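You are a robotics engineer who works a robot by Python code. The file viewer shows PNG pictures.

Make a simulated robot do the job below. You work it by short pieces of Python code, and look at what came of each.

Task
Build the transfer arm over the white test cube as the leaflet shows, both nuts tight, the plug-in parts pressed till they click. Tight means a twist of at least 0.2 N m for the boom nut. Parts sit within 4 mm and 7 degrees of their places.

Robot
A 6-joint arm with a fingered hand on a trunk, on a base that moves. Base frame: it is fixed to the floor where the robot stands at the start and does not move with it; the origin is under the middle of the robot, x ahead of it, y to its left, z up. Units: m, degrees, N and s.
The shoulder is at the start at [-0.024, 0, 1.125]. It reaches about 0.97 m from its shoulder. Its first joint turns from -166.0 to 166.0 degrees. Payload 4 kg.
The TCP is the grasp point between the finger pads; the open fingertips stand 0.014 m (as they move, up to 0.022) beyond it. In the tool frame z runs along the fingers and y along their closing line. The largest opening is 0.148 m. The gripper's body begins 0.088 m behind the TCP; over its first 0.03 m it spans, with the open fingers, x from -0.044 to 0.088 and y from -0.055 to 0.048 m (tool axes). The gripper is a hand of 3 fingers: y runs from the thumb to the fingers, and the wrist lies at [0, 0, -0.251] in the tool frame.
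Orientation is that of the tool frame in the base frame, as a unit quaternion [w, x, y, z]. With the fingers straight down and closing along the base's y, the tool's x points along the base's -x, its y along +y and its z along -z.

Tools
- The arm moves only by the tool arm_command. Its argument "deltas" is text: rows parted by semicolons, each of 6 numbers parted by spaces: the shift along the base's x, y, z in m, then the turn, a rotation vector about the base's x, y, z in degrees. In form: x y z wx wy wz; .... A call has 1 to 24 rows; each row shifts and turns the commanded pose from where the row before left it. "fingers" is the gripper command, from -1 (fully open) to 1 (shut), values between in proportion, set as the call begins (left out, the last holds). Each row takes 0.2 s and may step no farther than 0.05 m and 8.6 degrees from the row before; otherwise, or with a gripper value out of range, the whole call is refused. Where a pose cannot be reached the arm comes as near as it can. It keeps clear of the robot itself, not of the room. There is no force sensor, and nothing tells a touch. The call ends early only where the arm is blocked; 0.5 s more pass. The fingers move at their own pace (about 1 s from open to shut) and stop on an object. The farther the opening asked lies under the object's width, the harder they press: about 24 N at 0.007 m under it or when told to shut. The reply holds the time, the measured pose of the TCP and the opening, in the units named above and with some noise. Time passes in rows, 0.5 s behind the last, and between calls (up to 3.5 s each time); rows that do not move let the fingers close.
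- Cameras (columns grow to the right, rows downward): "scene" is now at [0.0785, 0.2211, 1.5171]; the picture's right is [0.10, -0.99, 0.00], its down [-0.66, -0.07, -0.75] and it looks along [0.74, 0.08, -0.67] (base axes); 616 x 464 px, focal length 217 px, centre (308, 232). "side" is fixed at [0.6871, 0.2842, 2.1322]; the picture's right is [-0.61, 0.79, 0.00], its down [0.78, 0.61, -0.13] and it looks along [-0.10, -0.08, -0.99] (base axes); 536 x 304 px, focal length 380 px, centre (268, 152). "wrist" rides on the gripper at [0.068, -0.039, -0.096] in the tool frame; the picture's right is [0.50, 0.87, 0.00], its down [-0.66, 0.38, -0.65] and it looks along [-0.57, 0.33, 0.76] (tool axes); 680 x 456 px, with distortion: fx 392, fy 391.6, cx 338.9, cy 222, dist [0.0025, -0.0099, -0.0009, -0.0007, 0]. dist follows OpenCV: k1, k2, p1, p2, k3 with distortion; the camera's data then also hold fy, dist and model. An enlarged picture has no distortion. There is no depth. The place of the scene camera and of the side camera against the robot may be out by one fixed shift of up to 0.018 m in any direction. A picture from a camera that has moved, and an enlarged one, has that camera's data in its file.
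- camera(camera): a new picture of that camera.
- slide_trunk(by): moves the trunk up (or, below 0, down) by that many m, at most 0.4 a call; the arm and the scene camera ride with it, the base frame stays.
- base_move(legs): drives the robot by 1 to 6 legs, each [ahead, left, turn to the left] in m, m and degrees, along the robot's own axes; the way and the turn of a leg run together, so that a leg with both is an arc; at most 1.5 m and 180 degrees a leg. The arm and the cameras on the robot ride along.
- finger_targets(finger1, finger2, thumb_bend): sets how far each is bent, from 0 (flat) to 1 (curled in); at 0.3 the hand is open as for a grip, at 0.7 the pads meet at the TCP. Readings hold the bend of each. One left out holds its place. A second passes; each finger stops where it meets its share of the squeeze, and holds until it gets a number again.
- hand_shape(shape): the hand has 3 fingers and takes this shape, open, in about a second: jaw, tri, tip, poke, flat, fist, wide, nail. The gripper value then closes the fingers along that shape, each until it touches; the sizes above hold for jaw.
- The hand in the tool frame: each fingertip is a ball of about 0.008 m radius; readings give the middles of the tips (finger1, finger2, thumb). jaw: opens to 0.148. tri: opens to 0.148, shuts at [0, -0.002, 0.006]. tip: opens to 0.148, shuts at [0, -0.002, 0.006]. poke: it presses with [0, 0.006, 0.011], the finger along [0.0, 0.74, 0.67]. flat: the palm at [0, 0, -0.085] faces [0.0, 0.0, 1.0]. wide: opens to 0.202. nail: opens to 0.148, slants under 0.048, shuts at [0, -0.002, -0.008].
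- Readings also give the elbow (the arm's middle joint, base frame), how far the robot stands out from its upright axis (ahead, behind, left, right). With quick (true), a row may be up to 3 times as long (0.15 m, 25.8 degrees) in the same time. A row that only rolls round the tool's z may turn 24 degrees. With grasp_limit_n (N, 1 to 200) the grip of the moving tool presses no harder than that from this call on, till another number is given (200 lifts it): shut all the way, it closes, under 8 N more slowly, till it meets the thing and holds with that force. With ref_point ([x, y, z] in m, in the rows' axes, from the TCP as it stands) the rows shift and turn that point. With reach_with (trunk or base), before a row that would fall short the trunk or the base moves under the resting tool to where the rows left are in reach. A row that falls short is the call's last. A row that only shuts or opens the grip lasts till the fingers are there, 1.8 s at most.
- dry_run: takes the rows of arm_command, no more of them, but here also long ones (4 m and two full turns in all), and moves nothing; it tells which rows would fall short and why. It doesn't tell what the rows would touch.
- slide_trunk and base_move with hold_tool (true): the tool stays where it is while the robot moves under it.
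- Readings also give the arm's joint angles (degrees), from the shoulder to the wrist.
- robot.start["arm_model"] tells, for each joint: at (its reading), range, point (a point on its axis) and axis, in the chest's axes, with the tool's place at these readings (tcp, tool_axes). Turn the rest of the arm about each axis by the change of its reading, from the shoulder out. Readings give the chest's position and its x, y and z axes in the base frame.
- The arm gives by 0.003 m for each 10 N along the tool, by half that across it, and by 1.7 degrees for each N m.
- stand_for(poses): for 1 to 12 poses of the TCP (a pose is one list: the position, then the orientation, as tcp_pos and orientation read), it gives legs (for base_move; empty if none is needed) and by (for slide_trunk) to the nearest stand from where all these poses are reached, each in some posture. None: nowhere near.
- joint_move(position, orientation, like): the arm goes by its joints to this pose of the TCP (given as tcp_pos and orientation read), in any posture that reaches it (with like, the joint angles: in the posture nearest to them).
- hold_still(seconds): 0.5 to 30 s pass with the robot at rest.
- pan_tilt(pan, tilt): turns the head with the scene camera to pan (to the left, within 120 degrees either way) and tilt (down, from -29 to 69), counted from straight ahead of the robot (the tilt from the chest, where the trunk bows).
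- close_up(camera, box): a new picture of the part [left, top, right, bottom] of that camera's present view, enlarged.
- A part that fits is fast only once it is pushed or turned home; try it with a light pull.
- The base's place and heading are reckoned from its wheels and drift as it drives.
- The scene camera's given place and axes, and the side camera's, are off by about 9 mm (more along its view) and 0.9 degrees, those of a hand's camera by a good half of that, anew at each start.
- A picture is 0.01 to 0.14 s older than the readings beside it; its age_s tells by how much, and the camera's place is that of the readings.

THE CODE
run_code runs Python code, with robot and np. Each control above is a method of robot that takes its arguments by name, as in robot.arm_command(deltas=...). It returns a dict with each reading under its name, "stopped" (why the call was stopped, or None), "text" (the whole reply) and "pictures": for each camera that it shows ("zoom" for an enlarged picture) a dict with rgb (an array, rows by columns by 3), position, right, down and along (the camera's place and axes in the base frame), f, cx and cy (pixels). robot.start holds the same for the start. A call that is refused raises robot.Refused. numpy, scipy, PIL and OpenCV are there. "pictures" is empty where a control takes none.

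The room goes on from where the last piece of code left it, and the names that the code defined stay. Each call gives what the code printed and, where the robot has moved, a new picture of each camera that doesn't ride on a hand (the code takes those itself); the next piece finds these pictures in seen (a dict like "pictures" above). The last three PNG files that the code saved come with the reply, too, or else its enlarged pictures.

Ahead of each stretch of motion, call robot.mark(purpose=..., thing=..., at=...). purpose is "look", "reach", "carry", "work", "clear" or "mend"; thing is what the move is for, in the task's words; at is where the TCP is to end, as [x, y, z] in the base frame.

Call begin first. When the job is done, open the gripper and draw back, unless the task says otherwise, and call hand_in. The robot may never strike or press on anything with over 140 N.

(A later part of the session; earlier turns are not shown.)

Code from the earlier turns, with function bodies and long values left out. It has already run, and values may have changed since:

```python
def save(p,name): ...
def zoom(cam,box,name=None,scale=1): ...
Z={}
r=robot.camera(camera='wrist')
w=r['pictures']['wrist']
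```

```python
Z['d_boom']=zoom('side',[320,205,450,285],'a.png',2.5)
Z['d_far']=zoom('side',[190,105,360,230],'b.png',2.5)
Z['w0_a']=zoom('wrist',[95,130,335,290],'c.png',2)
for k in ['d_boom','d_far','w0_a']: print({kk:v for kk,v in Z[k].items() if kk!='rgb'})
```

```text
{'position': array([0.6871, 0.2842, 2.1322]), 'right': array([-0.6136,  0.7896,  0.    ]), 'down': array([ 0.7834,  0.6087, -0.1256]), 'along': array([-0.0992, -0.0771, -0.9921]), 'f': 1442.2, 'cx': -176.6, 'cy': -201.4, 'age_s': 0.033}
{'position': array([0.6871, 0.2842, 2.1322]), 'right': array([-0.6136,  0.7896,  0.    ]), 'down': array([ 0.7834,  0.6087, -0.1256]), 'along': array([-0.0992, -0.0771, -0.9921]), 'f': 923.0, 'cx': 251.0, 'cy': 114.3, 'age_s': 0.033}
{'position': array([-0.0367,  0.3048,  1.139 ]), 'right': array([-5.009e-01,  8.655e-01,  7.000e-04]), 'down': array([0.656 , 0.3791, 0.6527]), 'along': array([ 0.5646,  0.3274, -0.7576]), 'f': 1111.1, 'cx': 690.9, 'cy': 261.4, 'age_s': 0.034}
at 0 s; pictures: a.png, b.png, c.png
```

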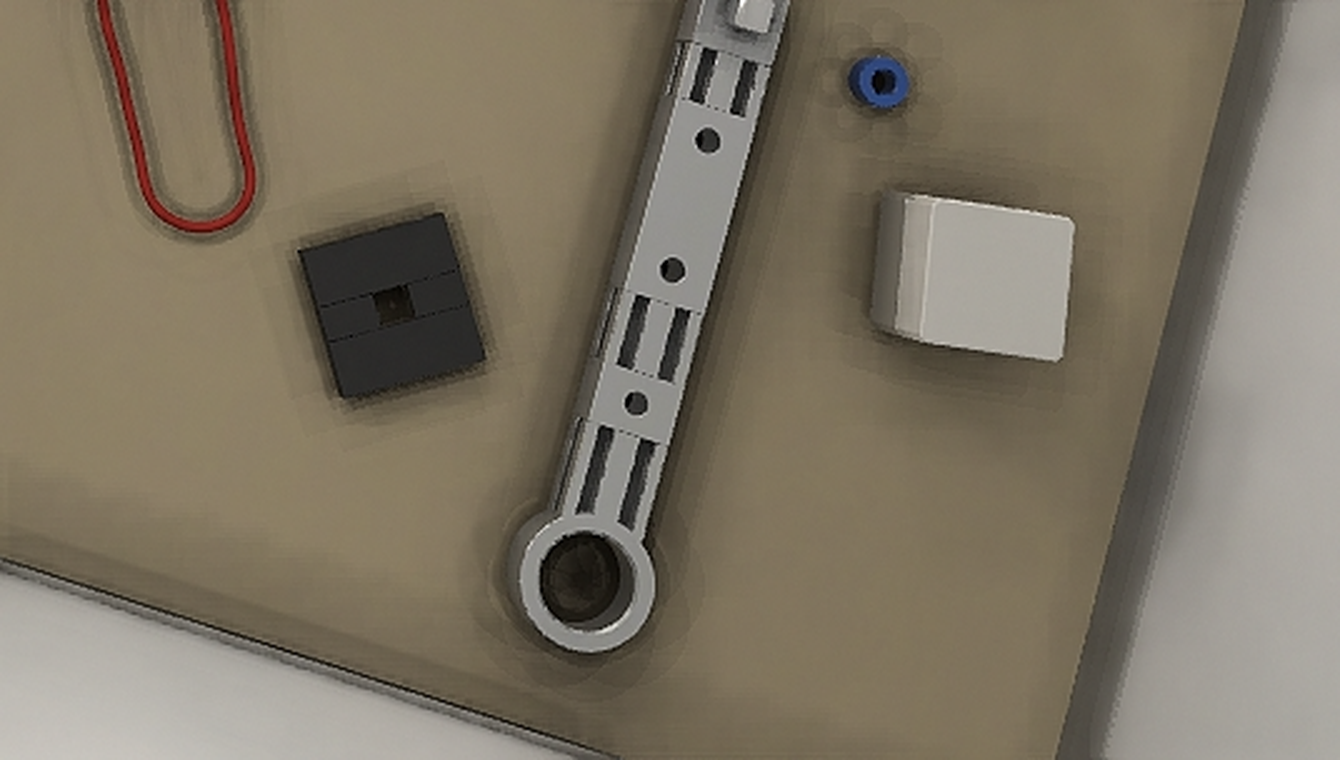

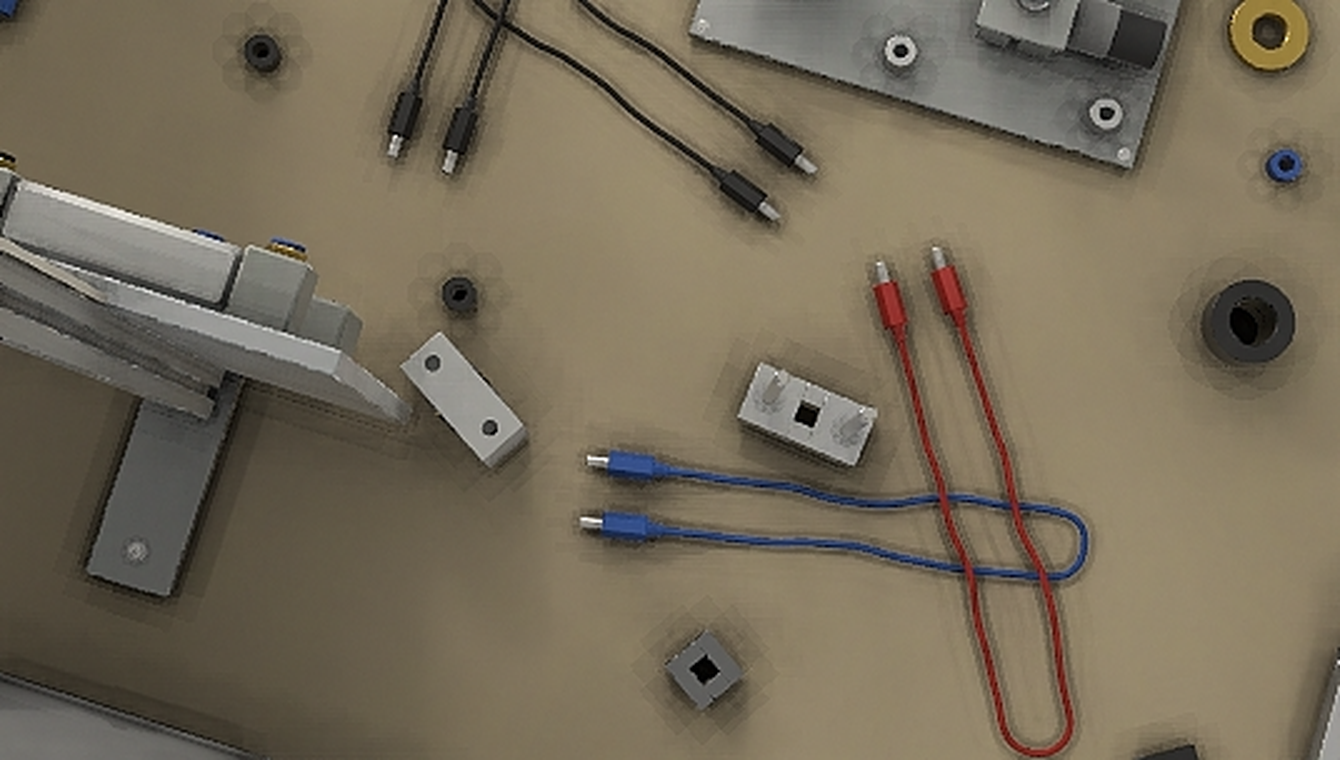

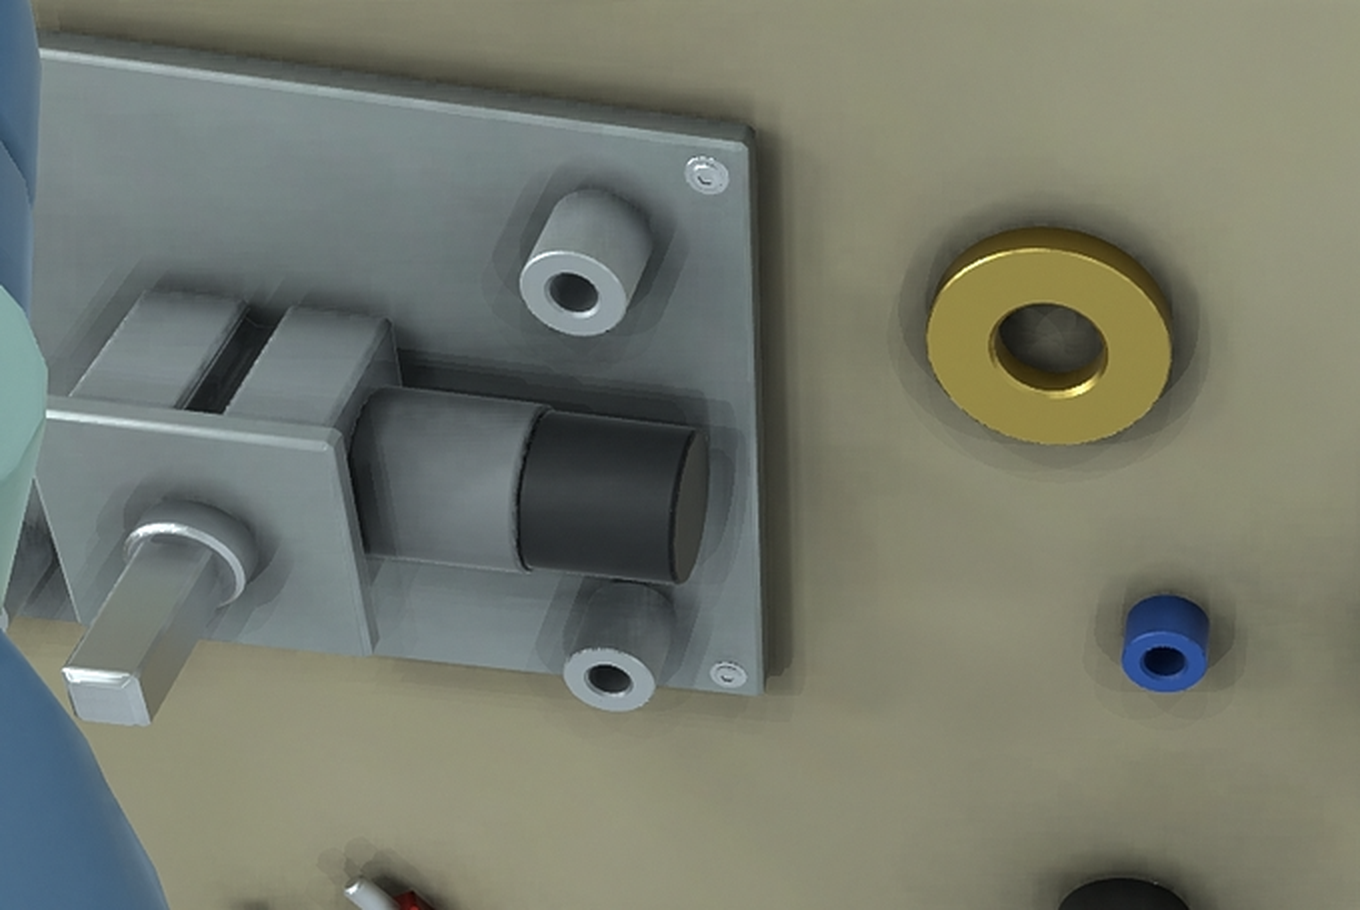

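```python
Z['w0_b']=zoom('wrist',[270,210,540,420],'a.png',2)
Z['s_base']=zoom('scene',[262,325,382,415])
Z['s_mid']=zoom('scene',[125,350,275,463])
Z['s_far']=zoom('scene',[275,235,415,340])
Z['s_all']=zoom('scene',[120,240,320,390])
Z['d_hand']=zoom('side',[380,0,490,75],'b.png',2.5)
print(robot.start['fingertips'])
```

```text
[[0.0703, 0.04, 0.0056], [-0.0703, 0.0411, 0.0052], [-0.0001, -0.0824, 0.0055]]
at 0 s; pictures: a.png, b.png
```

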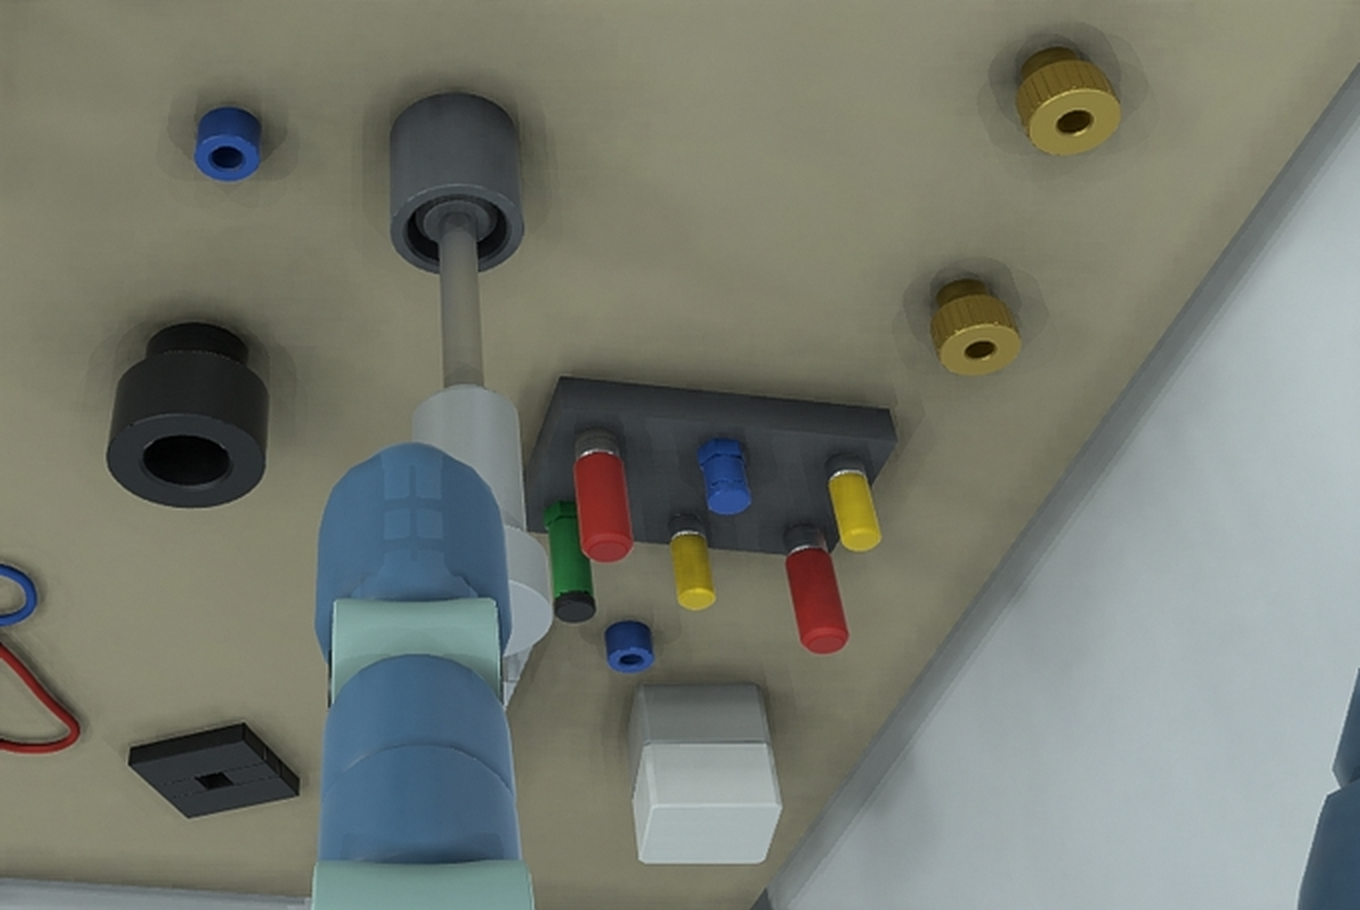

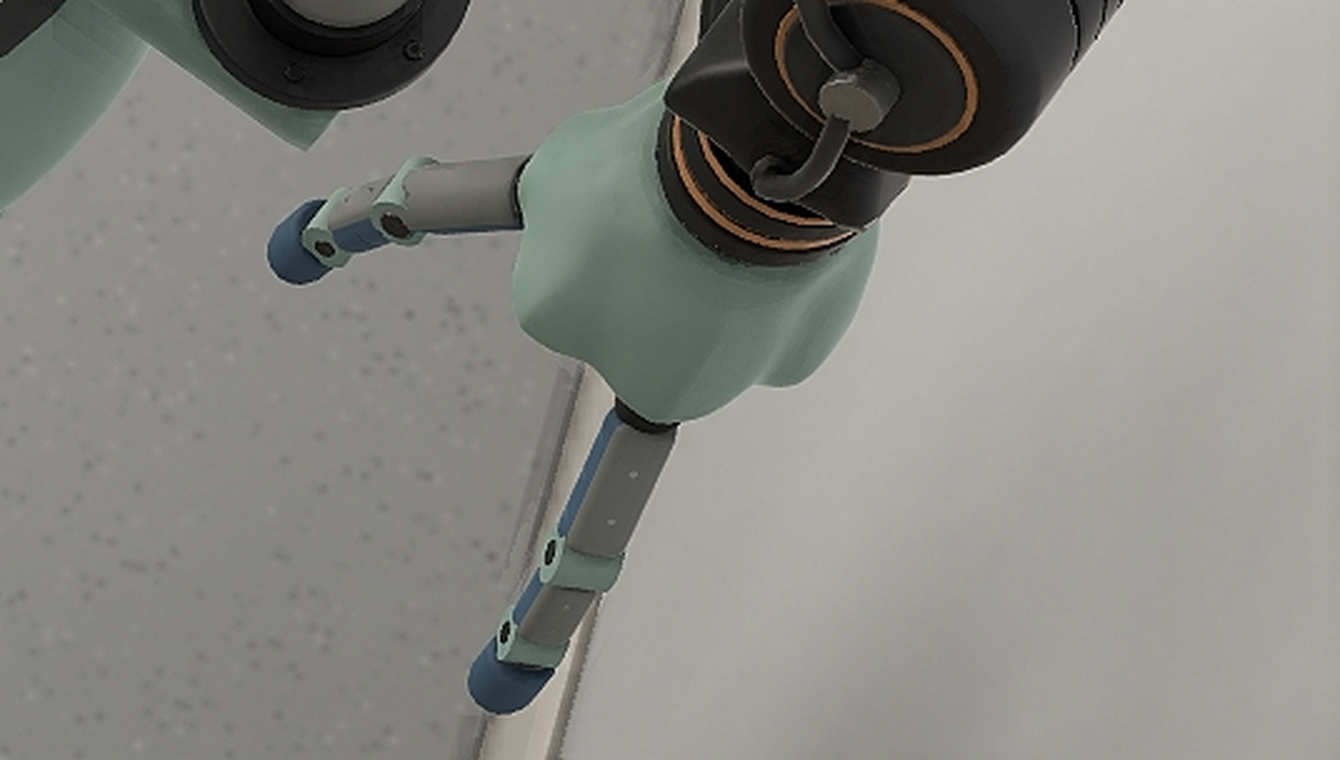

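```python
from scipy.spatial.transform import Rotation as Rot
from scipy.optimize import least_squares
np.set_printoptions(precision=4,suppress=True,linewidth=160)
def q2R(q): return Rot.from_quat([q[1],q[2],q[3],q[0]]).as_matrix()
def R2q(R):
    q=Rot.from_matrix(R).as_quat(); return [q[3],q[0],q[1],q[2]]
def camR(p):
    R=np.array([p['right'],p['down'],p['along']],float).T
    u,s,vt=np.linalg.svd(R); return u@vt
OBS=[]
def ob(key,s,**pts):
    for n,(u,v) in pts.items(): OBS.append((key,n,u/s,v/s))
ob('s_base',2,sFL=(215,747),sFR=(691,593),sBL=(153,333),sBR=(580,214),cFL=(153,862),cFR=(1108,548),cBL=(84,322),cBR=(919,92),shaft=(412,372))
ob('d_base',2.5,sFL=(987,328),sFR=(622,219),sBL=(907,604),sBR=(539,492),cFL=(1039,320),cFR=(297,95),cBL=(938,677),cBR=(186,446),shaft=(797,361),washer=(1198,457),blueA=(1227,695))
ob('w0_a',2,sFL=(574,292),sBL=(609,679),cFL=(706,174),cBL=(728,674),shaft=(107,697),washer=(1049,346),blueA=(1164,660))
ob('s_mid',2,washer=(1034,436),blueA=(929,189),stem=(597,117),nut1=(131,631),nut2=(177,268))
ob('d_mid',2.5,stem=(698,313),nut1=(1017,372),nut2=(987,621),bush=(347,596))
ob('w0_b',2,nut1=(1074,121),nut2=(980,349),bush=(186,461),red1=(607,547),bplug=(729,499),yel1=(861,537),green=(574,606),yel2=(697,597),red2=(825,640),blueB=(630,659),plate=(214,780))
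ob('s_rack',2,red1=(724,390),bplug=(528,499),yel1=(253,537),green=(766,186),yel2=(549,256),red2=(281,283))
ob('d_rack',2.5,red1=(765,172),bplug=(868,217),yel1=(1010,256),green=(724,301),yel2=(847,343),red2=(992,382),blueB=(750,636),peg=(603,556))
ob('s_boom',2,blueB=(397,731),peg=(594,671),h1=(625,547),h2=(642,413),h3=(657,288),ring=(676,138),plate=(958,275))
ob('d_boom',2.5,h1=(708,140),h2=(673,269),h3=(636,403),ring=(587,582),plate=(393,304))
ob('s_far',2,cw=(160,184),rblock=(207,454),sl1=(537,201),sl2=(645,224),blk1=(678,381),blk2=(1118,497))
ob('d_far',2.5,cw=(704,669),rblock=(807,413),sl1=(490,428),sl2=(433,362),blk1=(459,294),blk2=(261,52))
ob('s_all',2,bush=(711,574))
def ctype(key): return {'s':'scene','d':'side','w':'wrist'}[key[0]]
CAL={'scene':np.zeros(6),'side':np.zeros(6),'wrist':np.zeros(6)}
def pose(p,c):
    R=camR(p); return np.array(p['position'])+R@c[:3], R@Rot.from_rotvec(c[3:]).as_matrix()
def ray(key,u,v,cal=None):
    p=Z[key]; o,R=pose(p,(cal or CAL)[ctype(key)])
    d=R@np.array([(u-p['cx'])/p['f'],(v-p['cy'])/p['f'],1]); return o,d/np.linalg.norm(d)
def proj(key,X,cal=None):
    p=Z[key]; o,R=pose(p,(cal or CAL)[ctype(key)])
    x=(np.asarray(X)-o)@R
    return np.stack([p['cx']+p['f']*x[...,0]/x[...,2],p['cy']+p['f']*x[...,1]/x[...,2]],-1)
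def tri(rays):
    A=np.zeros((3,3));b=np.zeros(3)
    for o,d in rays:
        M=np.eye(3)-np.outer(d,d);A+=M;b+=M@o
    return np.linalg.solve(A,b)
def onz(key,u,v,z,s=1):
    o,d=ray(key,u/s,v/s); return o+d*(z-o[2])/d[2]
names=sorted({o[1] for o in OBS})
P0={n:tri([ray(k,u,v) for k,nn,u,v in OBS if nn==n]) for n in names}
def res(x):
    cal={'scene':x[:6],'side':x[6:12],'wrist':x[12:18]}; sh=x[18:21]
    P=dict(zip(names,x[21:].reshape(-1,3)))
    r=[]
    for k,n,u,v in OBS:
        X=P[n]-(sh if k[0]!='w' else 0)
        r+=list((proj(k,X,cal)-[u,v])/0.6)
    r+=list(x[:3]/[.005,.005,.008])+list(x[3:6]/np.radians(.55))+list(x[6:9]/[.005,.005,.008])+list(x[9:12]/np.radians(.55))+list(x[12:15]/.003)+list(x[15:18]/np.radians(.3))+list(sh/.008)
    for grp in (['sFL','sFR','sBL','sBR'],['cFL','cFR','cBL','cBR'],['nut1','nut2'],['blueA','blueB'],['blk1','blk2'],['h1','h2','h3'],['red1','red2'],['yel1','yel2']):
        zs=np.array([P[g][2] for g in grp]); r+=list((zs-zs.mean())/.0002)
    return np.array(r)
x0=np.r_[np.zeros(21),np.concatenate([P0[n] for n in names])]
s=least_squares(res,x0,x_scale=0.01)
x=s.x; print(np.sqrt(np.mean(s.fun[:2*len(OBS)]**2)))
print(x[:21].reshape(-1,3))
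P=dict(zip(names,x[21:].reshape(-1,3)))
for n in names: print(n,P[n],P0[n])
for k,c in (('scene',x[:6]),('side',x[6:12])):
    key={'scene':'s_base','side':'d_base'}[k]
    CAL[k]=np.r_[c[:3]+camR(Z[key]).T@x[18:21],c[3:]]
CAL['wrist']=x[12:18].copy()
```

```text
0.3669795537210517
[[-0.0041  0.0034  0.0125]
 [ 0.0126  0.0139 -0.0088]
 [-0.0029 -0.0007 -0.0029]
 [ 0.0071 -0.0031 -0.007 ]
 [-0.0001  0.0003 -0.0019]
 [-0.004   0.003   0.0019]
 [ 0.0059  0.004  -0.0118]]
blk1 [0.6221 0.1017 0.812 ] [0.6179 0.1039 0.8022]
blk2 [ 0.5827 -0.0782  0.812 ] [ 0.5761 -0.0789  0.8031]
blueA [0.2669 0.4296 0.8086] [0.259  0.4356 0.8073]
blueB [0.4298 0.6804 0.8086] [0.4266 0.6918 0.8043]
bplug [0.3052 0.6271 0.829 ] [0.2998 0.638  0.8252]
bush [0.3597 0.4645 0.8387] [0.3536 0.471  0.8364]
cBL [0.3189 0.3525 0.8058] [0.3111 0.3575 0.8049]
cBR [0.4095 0.1134 0.8057] [0.4017 0.1153 0.7908]
cFL [0.2024 0.3079 0.8057] [0.193  0.3123 0.8073]
cFR [0.2932 0.0692 0.8057] [0.2818 0.0693 0.7884]
cw [0.7021 0.3429 0.8225] [0.7007 0.3503 0.8145]
green [0.3591 0.6032 0.846 ] [0.3544 0.6128 0.8427]
h1 [0.487  0.6409 0.8169] [0.4825 0.6587 0.8078]
h2 [0.5314 0.6574 0.8169] [0.5278 0.675  0.8092]
h3 [0.5769 0.6745 0.8169] [0.5743 0.692  0.8098]
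nut1 [0.1355 0.6118 0.8191] [0.1272 0.6235 0.8141]
nut2 [0.218  0.6556 0.8191] [0.2112 0.6678 0.8144]
peg [0.4423 0.624  0.8288] [0.4369 0.6418 0.819 ]
plate [0.6016 0.5897 0.8045] [0.6    0.5984 0.8005]
rblock [0.5538 0.3006 0.8232] [0.5501 0.3075 0.8125]
red1 [0.32   0.5888 0.8507] [0.3147 0.5981 0.8476]
red2 [0.3296 0.6813 0.8506] [0.3251 0.6931 0.8469]
ring [0.6374 0.6973 0.816 ] [0.6357 0.7145 0.8104]
sBL [0.3116 0.3296 0.8251] [0.3036 0.3342 0.8247]
sBR [0.3553 0.2149 0.8251] [0.3468 0.2196 0.8075]
sFL [0.2225 0.2957 0.8251] [0.2131 0.2999 0.8268]
sFR [0.2665 0.1809 0.8251] [0.2548 0.1842 0.8033]
shaft [0.2896 0.2553 0.8855] [0.2807 0.2591 0.8862]
sl1 [0.672  0.1689 0.8655] [0.6689 0.1721 0.859 ]
sl2 [0.6631 0.1219 0.8663] [0.6595 0.1241 0.8598]
stem [0.239  0.4854 0.9457] [0.2282 0.5008 0.9319]
washer [0.2071 0.3758 0.8049] [0.1982 0.381  0.8051]
yel1 [0.2905 0.6668 0.8387] [0.2853 0.6785 0.8347]
yel2 [0.3445 0.6421 0.8387] [0.3397 0.6531 0.8351]
at 0 s; pictures: none, as the robot has not moved
```

```python
Z['d_robot']=zoom('side',[240,0,490,120],'a.png',2.5)
Z['d_full']=dict(robot.start['pictures']['side']); Z['s_full']=dict(robot.start['pictures']['scene'])
ang=np.radians(20.8); U=np.array([np.sin(ang),-np.cos(ang),0]); V=np.array([np.cos(ang),np.sin(ang),0])
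def uv(X): return np.array([X@U,X@V,X[2]])
for nm,X in (('FLcorner',onz('d_mid',1278,157,0.798,2.5)),('front',onz('d_mid',760,3,0.798,2.5)),('front2',onz('d_base',660,3,0.798,2.5)),('BL',onz('s_boom',139,156,0.798,2)),('cube',onz('d_boom',997,280,0.85,2.5))):
    print(nm,X,uv(X))
for n in names: print(n,uv(P[n]))
qd=[0,0,1,0]
for nm,X in (('cube',[0.47,0.725,0.83]),('plate',[0.60,0.59,0.81]),('cw',[0.70,0.343,0.82]),('slide',[0.667,0.145,0.85]),('red2',[0.33,0.68,0.84])):
    r=robot.stand_for(poses=[X+qd]); print(nm,r['text'])
r=robot.stand_for(poses=[[0.47,0.725,0.83]+qd,[0.60,0.59,0.81]+qd,[0.70,0.343,0.82]+qd,[0.667,0.145,0.85]+qd,[0.583,-0.078,0.81]+qd,[0.29,0.255,1.1]+qd,[0.22,0.29,0.85]+qd]); print(r['text'])
```

```text
FLcorner [-0.0016  0.6468  0.798 ] [-0.6052  0.2282  0.798 ]
front [0.0701 0.4595 0.798 ] [-0.4047  0.2287  0.798 ]
front2 [0.1904 0.1435 0.798 ] [-0.0665  0.229   0.798 ]
BL [0.6239 0.8839 0.798 ] [-0.6047  0.8971  0.798 ]
cube [0.4691 0.7382 0.85  ] [-0.5235  0.7006  0.85  ]
blk1 [0.1258 0.6176 0.812 ]
blk2 [0.28  0.517 0.812]
blueA [-0.3068  0.402   0.8086]
blueB [-0.4834  0.6434  0.8086]
bplug [-0.4779  0.508   0.829 ]
bush [-0.3065  0.5012  0.8387]
cBL [-0.2163  0.4233  0.8058]
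cBR [0.0394 0.4231 0.8057]
cFL [-0.216   0.2986  0.8057]
cFR [0.0395 0.2987 0.8057]
cw [-0.0712  0.7781  0.8225]
green [-0.4364  0.5499  0.846 ]
h1 [-0.4262  0.6828  0.8169]
h2 [-0.4259  0.7303  0.8169]
h3 [-0.4257  0.7788  0.8169]
nut1 [-0.5238  0.344   0.8191]
nut2 [-0.5354  0.4366  0.8191]
peg [-0.4262  0.635   0.8288]
plate [-0.3376  0.7718  0.8045]
rblock [-0.0843  0.6245  0.8232]
red1 [-0.4368  0.5082  0.8507]
red2 [-0.5198  0.5501  0.8506]
ring [-0.4255  0.8435  0.816 ]
sBL [-0.1975  0.4084  0.8251]
sBR [-0.0747  0.4084  0.8251]
sFL [-0.1974  0.313   0.8251]
sFR [-0.0745  0.3133  0.8251]
shaft [-0.1358  0.3614  0.8855]
sl1 [0.0808 0.6882 0.8655]
sl2 [0.1216 0.6632 0.8663]
stem [-0.3689  0.3957  0.9457]
washer [-0.2778  0.327   0.8049]
yel1 [-0.5201  0.5084  0.8387]
yel2 [-0.478   0.5501  0.8387]
cube legs: [[0.075, 0.3, 0.0]]
by: -0.2
plate legs: [[0.15, 0.225, 0.0], [0.0, 0.0, 15.0]]
by: -0.2
cw legs: [[0.225, 0.075, 0.0], [0.0, 0.0, 15.0]]
by: -0.2
slide legs: [[0.15, 0.0, 0.0]]
by: -0.1
red2 legs: [[0.0, 0.225, 0.0]]
by: 0.0
legs: None
by: None
at 0 s; pictures: scene, side, a.png
```

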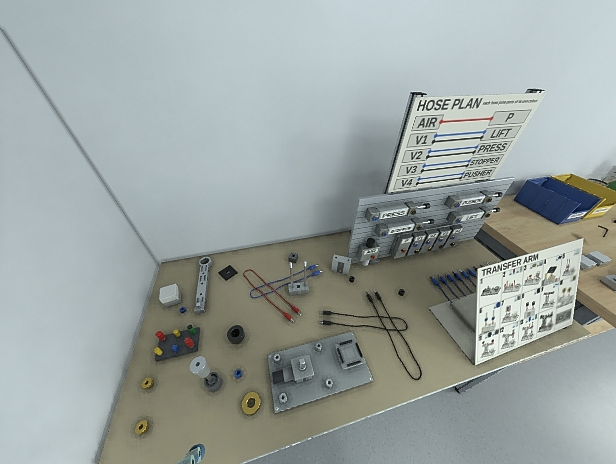

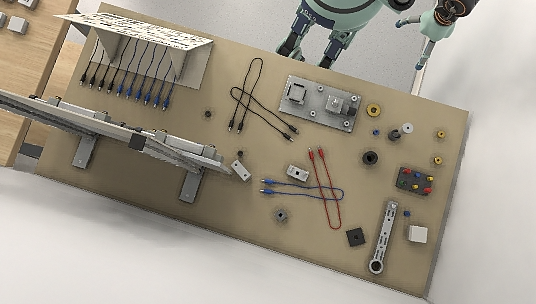

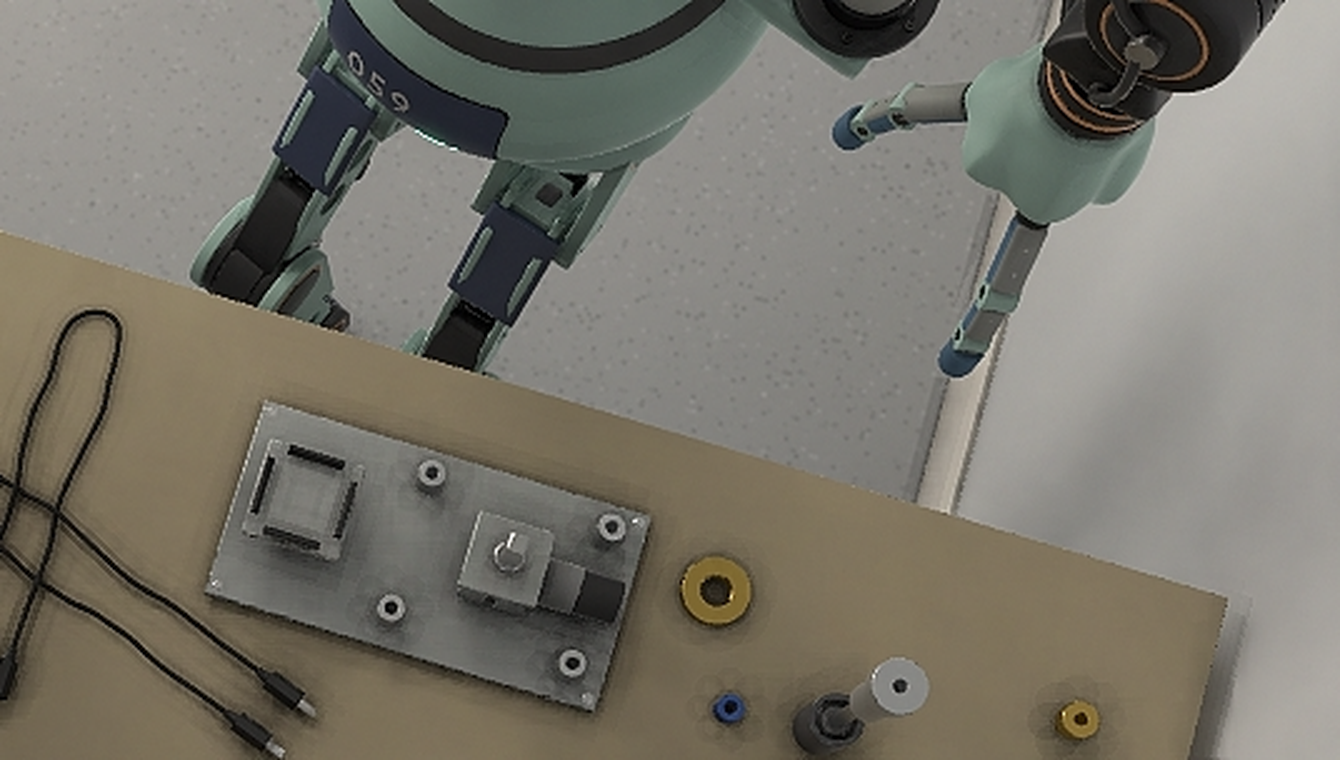

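```python
t0=np.array(robot.start['tcp_pos'])
def rows2s(rows): return '; '.join(' '.join('%.5f'%a for a in r) for r in rows)
for X in ([0.30,0.3,0.95],[0.45,0.3,0.82],[0.52,0.3,0.82],[0.56,0.3,0.82],[0.60,0.3,0.82],[0.64,0.3,0.82],[0.70,0.343,0.82],[0.667,0.145,0.85],[0.33,0.68,0.84],[0.32,0.589,0.84],[0.47,0.725,0.83],[0.2,0.0,0.85],[0.15,0.0,0.85],[0.2,0.0,1.17]):
    X=np.array(X)
    mid=np.array([0.3,0.3,1.04])
    r=robot.dry_run(deltas=rows2s([list(mid-t0)+[0,0,0],list(X-mid)+[0,0,0]]))
    print(X,round(np.hypot(X[0]+0.024,X[1]),3),r['text'])
print(r.keys())
```

```text
[0.3  0.3  0.95] 0.442 would fall short: row 1, 2 (row 1: the arm would meet the robot's body; short by 0.165 m and 0.0 degrees; another posture of the arm reaches the last pose; with reach_with the robot looks for a place from which the rows are in reach)
fingertips at the last pose, as now bent (base frame): [[0.228, 0.341, 0.945], [0.37, 0.341, 0.945], [0.299, 0.218, 0.945]]
[0.45 0.3  0.82] 0.561 would fall short: row 1, 2 (row 1: the arm would meet the robot's body; short by 0.165 m and 0.0 degrees; another posture of the arm reaches the last pose; with reach_with the robot looks for a place from which the rows are in reach)
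fingertips at the last pose, as now bent (base frame): [[0.378, 0.341, 0.815], [0.52, 0.341, 0.815], [0.449, 0.218, 0.815]]
[0.52 0.3  0.82] 0.621 would fall short: row 1, 2 (row 1: the arm would meet the robot's body; short by 0.165 m and 0.0 degrees; another posture of the arm reaches the last pose; with reach_with the robot looks for a place from which the rows are in reach)
fingertips at the last pose, as now bent (base frame): [[0.448, 0.341, 0.815], [0.59, 0.341, 0.815], [0.519, 0.218, 0.815]]
[0.56 0.3  0.82] 0.657 would fall short: row 1, 2 (row 1: the arm would meet the robot's body; short by 0.165 m and 0.0 degrees; another posture of the arm reaches the last pose; with reach_with the robot looks for a place from which the rows are in reach)
fingertips at the last pose, as now bent (base frame): [[0.488, 0.341, 0.815], [0.63, 0.341, 0.815], [0.559, 0.218, 0.815]]
[0.6  0.3  0.82] 0.692 would fall short: row 1, 2 (row 1: the arm would meet the robot's body; short by 0.165 m and 0.0 degrees; another posture of the arm reaches the last pose; with reach_with the robot looks for a place from which the rows are in reach)
fingertips at the last pose, as now bent (base frame): [[0.528, 0.341, 0.815], [0.67, 0.341, 0.815], [0.599, 0.218, 0.815]]
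[0.64 0.3  0.82] 0.729 would fall short: row 1, 2 (row 1: the arm would meet the robot's body; short by 0.165 m and 0.0 degrees; no clear posture reaches the last pose from here; it does with the base 0.1 m ahead and 0.0 to the left; it does with the tool turned by [11.0, -11.0, 0.0] degrees about the base axes; with reach_with the robot looks for a place from which the rows are in reach)
fingertips at the last pose, as now bent (base frame): [[0.568, 0.341, 0.815], [0.71, 0.341, 0.815], [0.639, 0.218, 0.815]]
[0.7   0.343 0.82 ] 0.801 would fall short: row 1, 2 (row 1: the arm would meet the robot's body; short by 0.165 m and 0.0 degrees; no clear posture reaches the last pose from here; it does with the base 0.2 m ahead and 0.0 to the left; with reach_with the robot looks for a place from which the rows are in reach)
fingertips at the last pose, as now bent (base frame): [[0.628, 0.384, 0.815], [0.77, 0.384, 0.815], [0.699, 0.261, 0.815]]
[0.667 0.145 0.85 ] 0.706 would fall short: row 1, 2 (row 1: the arm would meet the robot's body; short by 0.165 m and 0.0 degrees; another posture of the arm reaches the last pose; with reach_with the robot looks for a place from which the rows are in reach)
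fingertips at the last pose, as now bent (base frame): [[0.595, 0.186, 0.845], [0.737, 0.186, 0.845], [0.666, 0.063, 0.845]]
[0.33 0.68 0.84] 0.767 would fall short: row 1, 2 (row 1: the arm would meet the robot's body; short by 0.165 m and 0.0 degrees; no clear posture reaches the last pose from here; it does with the base 0.071 m ahead and 0.071 to the left; it does with the tool turned by [30.0, 0.0, 0.0] degrees about the base axes; with reach_with the robot looks for a place from which the rows are in reach)
fingertips at the last pose, as now bent (base frame): [[0.258, 0.721, 0.835], [0.4, 0.721, 0.835], [0.329, 0.598, 0.835]]
[0.32  0.589 0.84 ] 0.682 would fall short: row 1, 2 (row 1: the arm would meet the robot's body; short by 0.165 m and 0.0 degrees; another posture of the arm reaches the last pose; with reach_with the robot looks for a place from which the rows are in reach)
fingertips at the last pose, as now bent (base frame): [[0.248, 0.63, 0.835], [0.39, 0.63, 0.835], [0.319, 0.507, 0.835]]
[0.47  0.725 0.83 ] 0.877 would fall short: row 1, 2 (row 1: the arm would meet the robot's body; short by 0.165 m and 0.0 degrees; no clear posture reaches the last pose from here; it does with the base 0.212 m ahead and 0.212 to the left; with reach_with the robot looks for a place from which the rows are in reach)
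fingertips at the last pose, as now bent (base frame): [[0.398, 0.766, 0.825], [0.54, 0.766, 0.825], [0.469, 0.643, 0.825]]
[0.2  0.   0.85] 0.224 would fall short: row 1, 2 (row 1: the arm would meet the robot's body; short by 0.165 m and 0.0 degrees; the last pose is in reach with the trunk moved by -0.2 m; with reach_with the robot looks for a place from which the rows are in reach)
fingertips at the last pose, as now bent (base frame): [[0.128, 0.041, 0.845], [0.27, 0.041, 0.845], [0.199, -0.082, 0.845]]
[0.15 0.   0.85] 0.174 would fall short: row 1, 2 (row 1: the arm would meet the robot's body; short by 0.165 m and 0.0 degrees; the last pose is in reach with the trunk moved by -0.25 m; with reach_with the robot looks for a place from which the rows are in reach)
fingertips at the last pose, as now bent (base frame): [[0.078, 0.041, 0.845], [0.22, 0.041, 0.845], [0.149, -0.082, 0.845]]
[0.2  0.   1.17] 0.224 would fall short: row 1 (row 1: the arm would meet the robot's body; short by 0.165 m and 0.0 degrees; another posture of the arm reaches the last pose; with reach_with the robot looks for a place from which the rows are in reach)
fingertips at the last pose, as now bent (base frame): [[0.128, 0.041, 1.165], [0.27, 0.041, 1.165], [0.199, -0.082, 1.165]]
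dict_keys(['stopped', 'text', 'would fall short', 'fingertips at the last pose, as now bent (base frame)', 'pictures'])
at 0 s; pictures: scene, side
```

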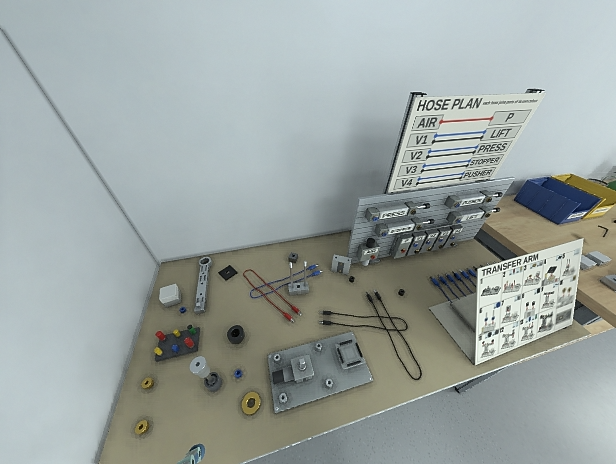

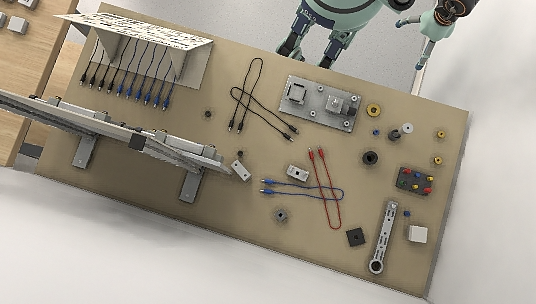

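```python
Z['d_r2']=zoom('side',[370,0,490,68],'a.png',2.5)
def dry(pts,start=None,rots=None):
    cur=np.array(t0 if start is None else start); rows=[]
    for i,X in enumerate(pts):
        X=np.array(X); rows.append(list(X-cur)+(list(rots[i]) if rots else [0,0,0])); cur=X
    r=robot.dry_run(deltas=rows2s(rows)); return r['text'].split('\n')[0]
sh=np.array([-0.024,0,0])
def pol(r,az,z): return [sh[0]+r*np.cos(np.radians(az)),r*np.sin(np.radians(az)),z]
for z in (0.85,0.95,1.04,1.15):
  for r_ in (0.35,0.42,0.5,0.6):
    pts=[pol(r_,a,z) for a in (80,70,60,50,40,30,20,0)]
    print(z,r_,dry(pts)[:150])
```

```text
0.85 0.35 would fall short: row 1, 2, 3, 4, 5, 6, 7, 8 (row 1: the arm would meet the robot's body; short by 0.177 m and 0.0 degrees; another posture of the arm
0.85 0.42 would fall short: row 1, 2, 3, 4, 5, 6, 7, 8 (row 1: the arm would meet the robot's body; short by 0.197 m and 0.0 degrees; another posture of the arm
0.85 0.5 would fall short: row 1, 2, 3, 4, 5, 6, 7, 8 (row 1: the arm would meet the robot's body; short by 0.24 m and 0.0 degrees; another posture of the arm 
0.85 0.6 would fall short: row 1, 2, 3, 4, 5, 6, 7, 8 (row 1: the arm would meet the robot's body; short by 0.313 m and 0.0 degrees; another posture of the arm
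0.95 0.35 would fall short: row 1, 2, 3, 4, 5, 6 (row 1: the arm would meet the robot's body; short by 0.076 m and 0.0 degrees; another posture of the arm reach
0.95 0.42 would fall short: row 1, 2, 3, 4, 5, 6, 7 (row 1: the arm would meet the robot's body; short by 0.113 m and 0.0 degrees; another posture of the arm re
0.95 0.5 would fall short: row 1, 2, 3, 4, 5, 6, 7, 8 (row 1: the arm would meet the robot's body; short by 0.174 m and 0.0 degrees; another posture of the arm
0.95 0.6 would fall short: row 1, 2, 3, 4, 5, 6, 7, 8 (row 1: the arm would meet the robot's body; short by 0.265 m and 0.0 degrees; another posture of the arm
1.04 0.35 every row is in reach
1.04 0.42 would fall short: row 1, 2, 3, 4, 5 (row 1: the arm would meet the robot's body; short by 0.069 m and 0.0 degrees; another posture of the arm reaches 
1.04 0.5 would fall short: row 1, 2, 3, 4, 5, 6, 7 (row 1: the arm would meet the robot's body; short by 0.149 m and 0.0 degrees; another posture of the arm re
1.04 0.6 would fall short: row 1, 2, 3, 4, 5, 6, 7, 8 (row 1: the arm would meet the robot's body; short by 0.249 m and 0.0 degrees; another posture of the arm
1.15 0.35 would fall short: row 1, 2, 3 (row 1: the arm would meet the robot's body; short by 0.104 m and 0.0 degrees; another posture of the arm reaches the la
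1.15 0.42 would fall short: row 1, 2, 3 (row 1: the arm would meet the robot's body; short by 0.126 m and 0.0 degrees; another posture of the arm reaches the la
1.15 0.5 would fall short: row 1, 2, 3, 4, 5, 6 (row 1: the arm would meet the robot's body; short by 0.184 m and 0.0 degrees; another posture of the arm reach
1.15 0.6 would fall short: row 1, 2, 3, 4, 5, 6, 7 (row 1: the arm would meet the robot's body; short by 0.271 m and 0.0 degrees; another posture of the arm re
at 0 s; pictures: scene, side, a.png
```

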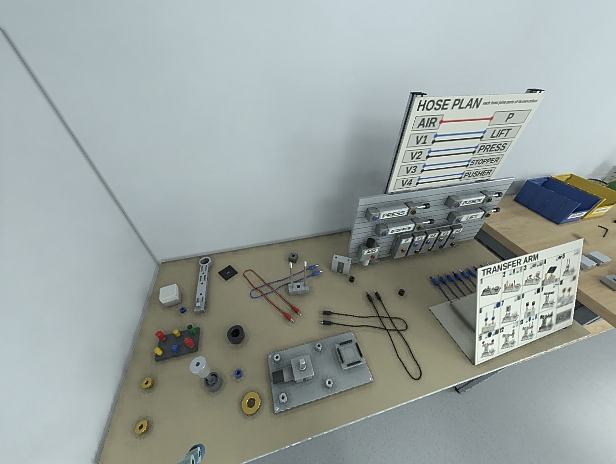

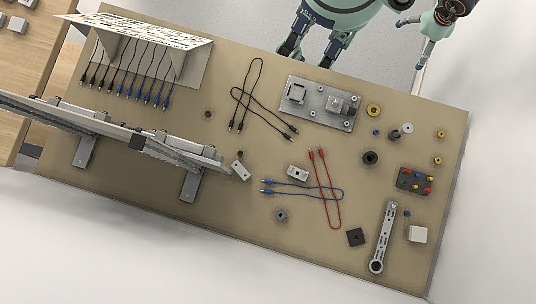

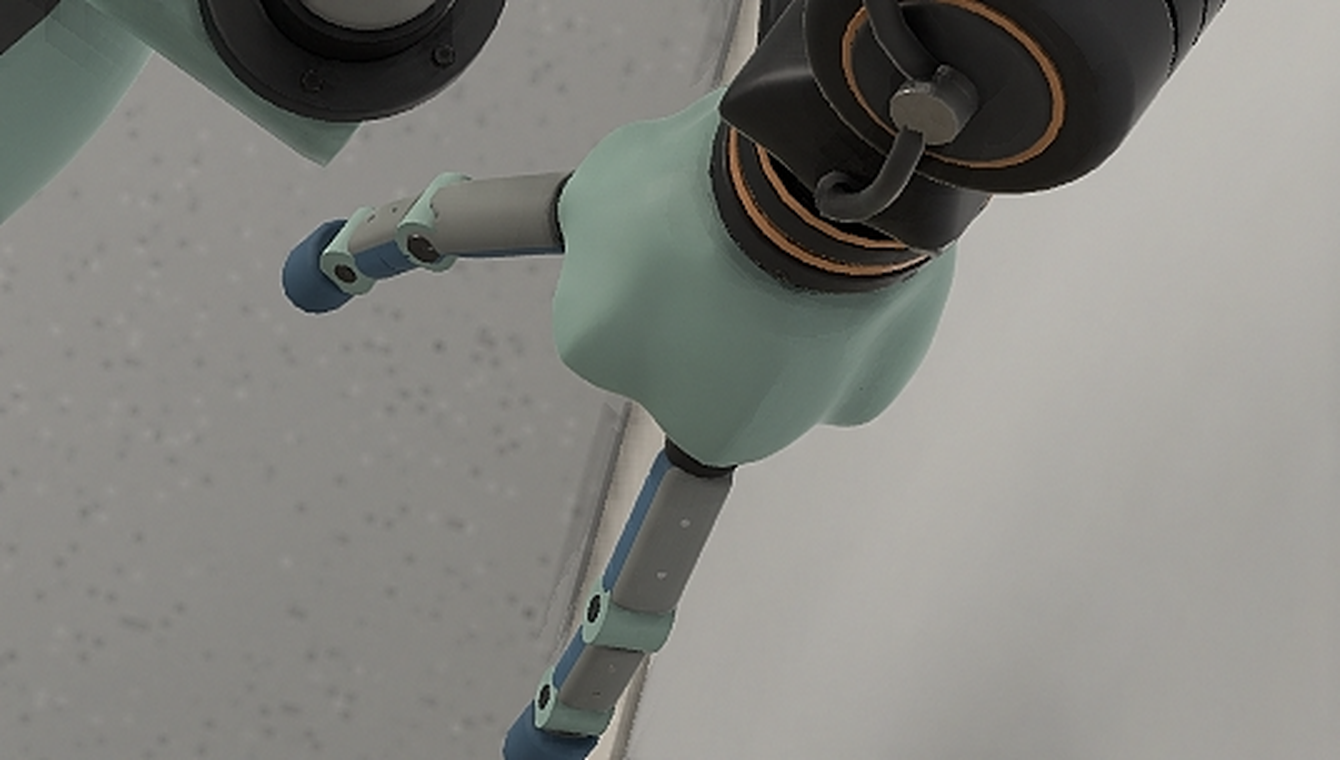

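```python
pre=[pol(0.35,a,1.04) for a in (70,55,40,20,0)]
for z in (0.81,0.9,1.0):
  for r_ in (0.3,0.36,0.42,0.55,0.68,0.71):
    azs=list(range(20,75,5))
    pts=pre+[pol(r_,0,z)]+[pol(r_,a,z) for a in azs]
    t=dry(pts)
    if 'every' in t: print(z,r_,'all'); continue
    first=int(t.split('row ')[1].split(',')[0].split(' ')[0])
    print(z,r_,'fails at az',([0]*6+azs)[first-1],t[t.find('(row'):][:90])
```

```text
0.81 0.3 all
0.81 0.36 all
0.81 0.42 all
0.81 0.55 all
0.81 0.68 all
0.81 0.71 all
0.9 0.3 fails at az 65 (row 16: the arm would meet the robot's body; short by 0.023 m and 0.0 degrees; the last p
0.9 0.36 all
0.9 0.42 all
0.9 0.55 all
0.9 0.68 all
0.9 0.71 all
1.0 0.3 all
1.0 0.36 fails at az 60 (row 15: the arm would meet the robot's body; short by 0.023 m and 0.0 degrees; the last p
1.0 0.42 fails at az 60 (row 15: the arm would meet the robot's body; short by 0.012 m and 0.0 degrees; no clear p
1.0 0.55 all
1.0 0.68 all
1.0 0.71 all
at 0 s; pictures: scene, side
```

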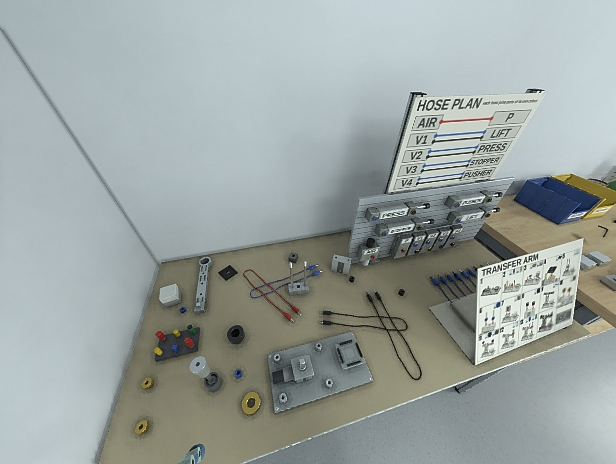

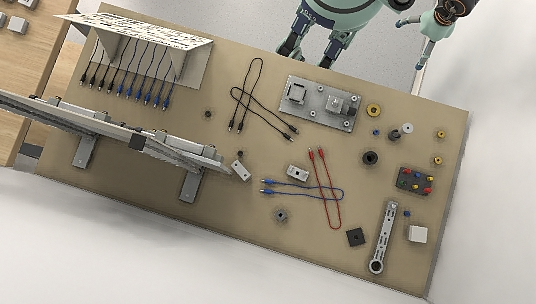

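```python
R0=np.diag([-1.,1,-1])
def Rtool(yaw,tilt=(0,0)): return Rot.from_rotvec([tilt[0],tilt[1],0],degrees=True).as_matrix()@Rot.from_euler('z',yaw,degrees=True).as_matrix()@R0
# nominal wrist camera in the tool frame
_a=np.array([-0.5646*1.0,0.3274,0.7576]); 
az_=np.radians(-30); el_=np.arctan2(0.6527,0.7576)
RC=np.array([[ -np.sin(az_), np.cos(az_),0],
             [-np.cos(el_)*np.cos(az_),-np.cos(el_)*np.sin(az_),-np.sin(el_)],
             [-np.sin(el_)*np.cos(az_),-np.sin(el_)*np.sin(az_),np.cos(el_)]]).T
TC=np.array([0.068,-0.0392,-0.096])
print(RC.T)
def toolpose(p):
    R=camR(p)@RC.T; return np.array(p['position'])-R@TC,R
def yawtilt(R):
    M=R@R0.T; z=M[:,2]; ax=np.cross([0,0,1],z); t=np.degrees(ax[:2]); 
    M2=Rot.from_rotvec([t[0],t[1],0],degrees=True).as_matrix().T@M
    return np.degrees(np.arctan2(M2[1,0],M2[0,0])),t
X,R=toolpose(w); print(X,yawtilt(R))
C=np.r_[X,0,0,0.]   # commanded x y z yaw tiltx tilty
LOG=[]
def path(wps,blend=0.04,step=0.042,astep=7.5,ease=True,start=None,nmin=1):
    c=(C if start is None else start).copy(); pts=[c]
    for wq in wps:
        n=pts[-1].copy(); wq=np.array(wq,float); n[:len(wq)]=wq; pts.append(n)
    dense=[pts[0]]
    for i in range(1,len(pts)):
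        a,b=pts[i-1],pts[i]
        if i<len(pts)-1:
            cc=pts[i+1]; bl=blend[i-1] if hasattr(blend,'__len__') else blend
            l1=np.linalg.norm((b-a)[:3])+1e-9; l2=np.linalg.norm((cc-b)[:3])+1e-9
            p0=b+(a-b)*min(bl/l1,.5); p1=b+(cc-b)*min(bl/l2,.5)
            s0=dense[-1]; dense+=[s0+(p0-s0)*t for t in np.linspace(0,1,30)[1:]]
            dense+=[(1-t)**2*p0+2*t*(1-t)*b+t*t*p1 for t in np.linspace(0,1,30)[1:]]
        else:
            s0=dense[-1]; dense+=[s0+(b-s0)*t for t in np.linspace(0,1,30)[1:]]
    D=np.array(dense); d=np.diff(D,axis=0)
    cost=np.maximum(np.linalg.norm(d[:,:3],axis=1)/step,np.linalg.norm(d[:,3:],axis=1)/astep)+1e-12
    S=np.r_[0,np.cumsum(cost)]; L=S[-1]
    n=max(nmin,int(np.ceil(L+(1.4 if ease and L>0.6 else 0))))
    wgt=np.ones(n)
    if ease and n>=2: wgt[0]=.5; wgt[-1]=.4
    if ease and n>=5: wgt[-2]=.75
    while L*wgt.max()/wgt.sum()>1.1: wgt=np.insert(wgt,len(wgt)//2,1.)
    ss=np.r_[0,np.cumsum(wgt)]/wgt.sum()*L
    return np.array([np.interp(ss,S,D[:,k]) for k in range(6)]).T
def torows(Q):
    return [list(b[:3]-a[:3])+list(Rot.from_matrix(Rtool(b[3],b[4:])@Rtool(a[3],a[4:]).T).as_rotvec(degrees=True)) for a,b in zip(Q[:-1],Q[1:])]
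def rows2s(rows): return '; '.join(' '.join('%.6f'%a for a in r) for r in rows)
def state(r=None,pr=True):
    global LAST,TP,TR
    rr=robot.camera(camera='wrist'); p=rr['pictures']['wrist']; TP,TR=toolpose(p); y,t=yawtilt(TR)
    y=C[3]+(y-C[3]+180)%360-180
    if r is not None: LAST=r
    if pr: print('t=%.1f'%LAST['clock'],'tcp',TP,'err mm',np.round((TP-C[:3])*1e3,2),'yaw %.2f (%.2f)'%(y,C[3]),'tilt',np.round(t,2),'w',LAST['width'],'stop',LAST['stopped'])
    LOG.append((LAST['clock'],C.copy(),TP.copy(),y,t,LAST['width'],LAST['bend'],LAST['fingertips'],LAST['tcp_pos'],LAST['shape']))
    return p
def run(Q,fingers=None,limit=None,hold=0,pr=True,check=True):
    global C
    rows=torows(Q)+[[0]*6]*hold; Q=np.vstack([Q]+[Q[-1:]]*hold)
    nc=int(np.ceil(len(rows)/24)); per=int(np.ceil(len(rows)/nc))
    if check and np.linalg.norm(np.ptp(Q[:,:3],axis=0))>0.03:
        Qd=Q[np.unique(np.r_[np.arange(0,len(Q),nc),len(Q)-1])]
        if len(Qd)>25: Qd=np.vstack([Qd[:-2],Qd[-1:]])
        t=robot.dry_run(deltas=rows2s(torows(Qd)))['text']
        if 'every row' not in t: raise RuntimeError(t)
    for i in range(0,len(rows),per):
        kw={}
        if i==0 and fingers is not None: kw['fingers']=float(fingers)
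        if i==0 and limit is not None: kw['grasp_limit_n']=limit
        r=robot.arm_command(deltas=rows2s(rows[i:i+per]),**kw)
        C=Q[min(i+per,len(rows))].copy()
        if r['stopped']:
            print(r['text']); state(r); raise RuntimeError('stopped')
    state(r,pr); return r
def move(*wps,fingers=None,limit=None,hold=0,pr=True,**kw): return run(path(wps,**kw),fingers,limit,hold,pr)
def g(wd): return 1-wd/0.074
def W(u,v,z,*rest): return list(u*U+v*V+np.array([0,0,z]))+list(rest)
LAST=robot.start
robot.mark(purpose='reach',thing='red plug-in part',at=[0.32,0.589,0.84])
r=move(pol(0.35,70,1.04)+[3],pol(0.35,55,1.04)+[9],pol(0.35,40,1.04)+[17],pol(0.37,22,1.03)+[30],fingers=g(0.034))
print(r['text'])
p=robot.camera(camera='wrist')['pictures']['wrist']; save(p,'a.png'); Z['w1']=p
```

```text
[[ 0.5     0.866   0.    ]
 [-0.6561  0.3788 -0.6527]
 [-0.5653  0.3264  0.7576]]
[0.0312 0.3441 1.043 ] (np.float64(0.059713534175720166), array([0.0345, 0.0224]))
t=2.6 tcp [0.3196 0.1376 1.0318] err mm [ 0.54 -1.    1.76] yaw 29.97 (30.00) tilt [0.35 0.38] w 0.0333 stop None
clock: 2.6
tcp_pos: [0.3205, 0.137, 1.0303]
orientation: [-0.003, -0.26, 0.966, 0.004]
width: 0.0333
shape: jaw
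bend: [0.61, 0.61, 0.61]
fingertips: [[0.0213, 0.0126, 0.0058], [-0.0204, 0.0123, 0.0056], [-0.0001, -0.0252, 0.0059]]
joint angles: [-22.8, 1.7, 0.0, 124.4, -3.4, 47.2, -95.0]
elbow: [0.0714, 0.0198, 1.4901]
joints allow a turn about the tool's z of: [260.0, -70.0]
trunk travel left (down, up): [-0.275, 0.042]
robot x, y, heading: [-0.0013, -0.0001, 0.0]
stands out: [0.381, 0.278, 0.33, 0.26]
chest position: [-0.0549, 0.0003, 1.1291]
chest axes: [[0.9912, 0.0, -0.1324], [0.0, 1.0, 0.0002], [0.1324, -0.0002, 0.9912]]
head pan, tilt: [6.0, 41.8]
at 3 s; pictures: scene, side, a.png
```

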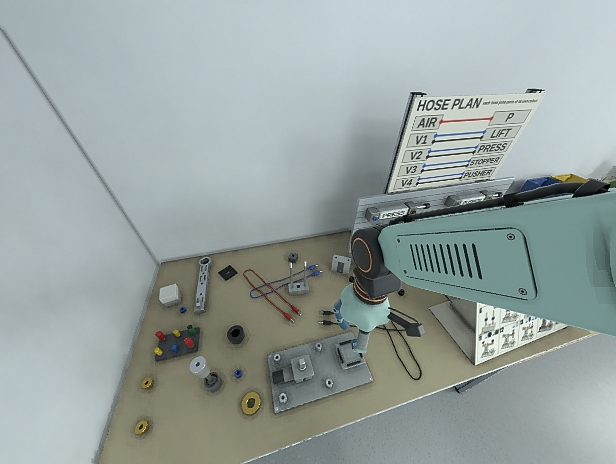

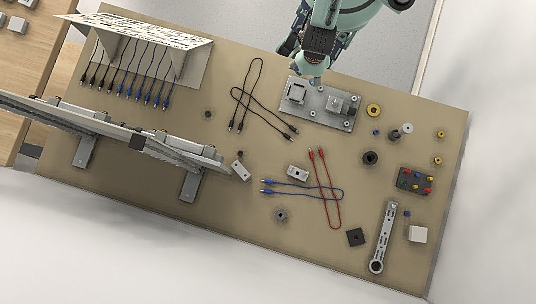

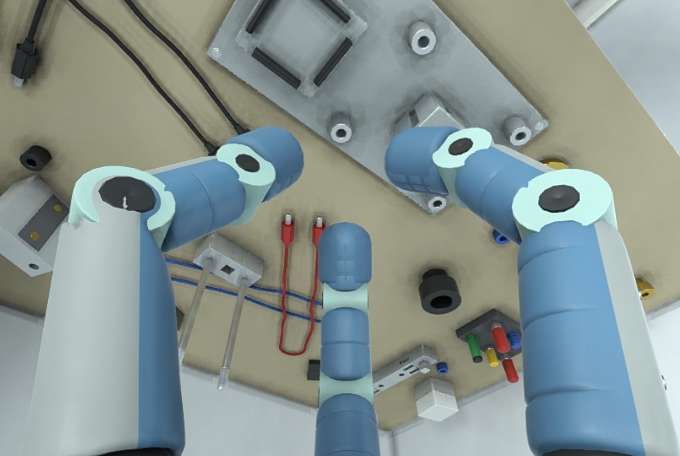

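```python
Z['w1_a']=zoom('wrist',[195,0,555,241],'a.png',2)
Z['w1_b']=zoom('wrist',[350,230,590,420],'b.png',2)
Z['s_h1']=zoom('scene',[315,265,445,365],'c.png',2)
```

```text
at 3 s; pictures: a.png, b.png, c.png
```

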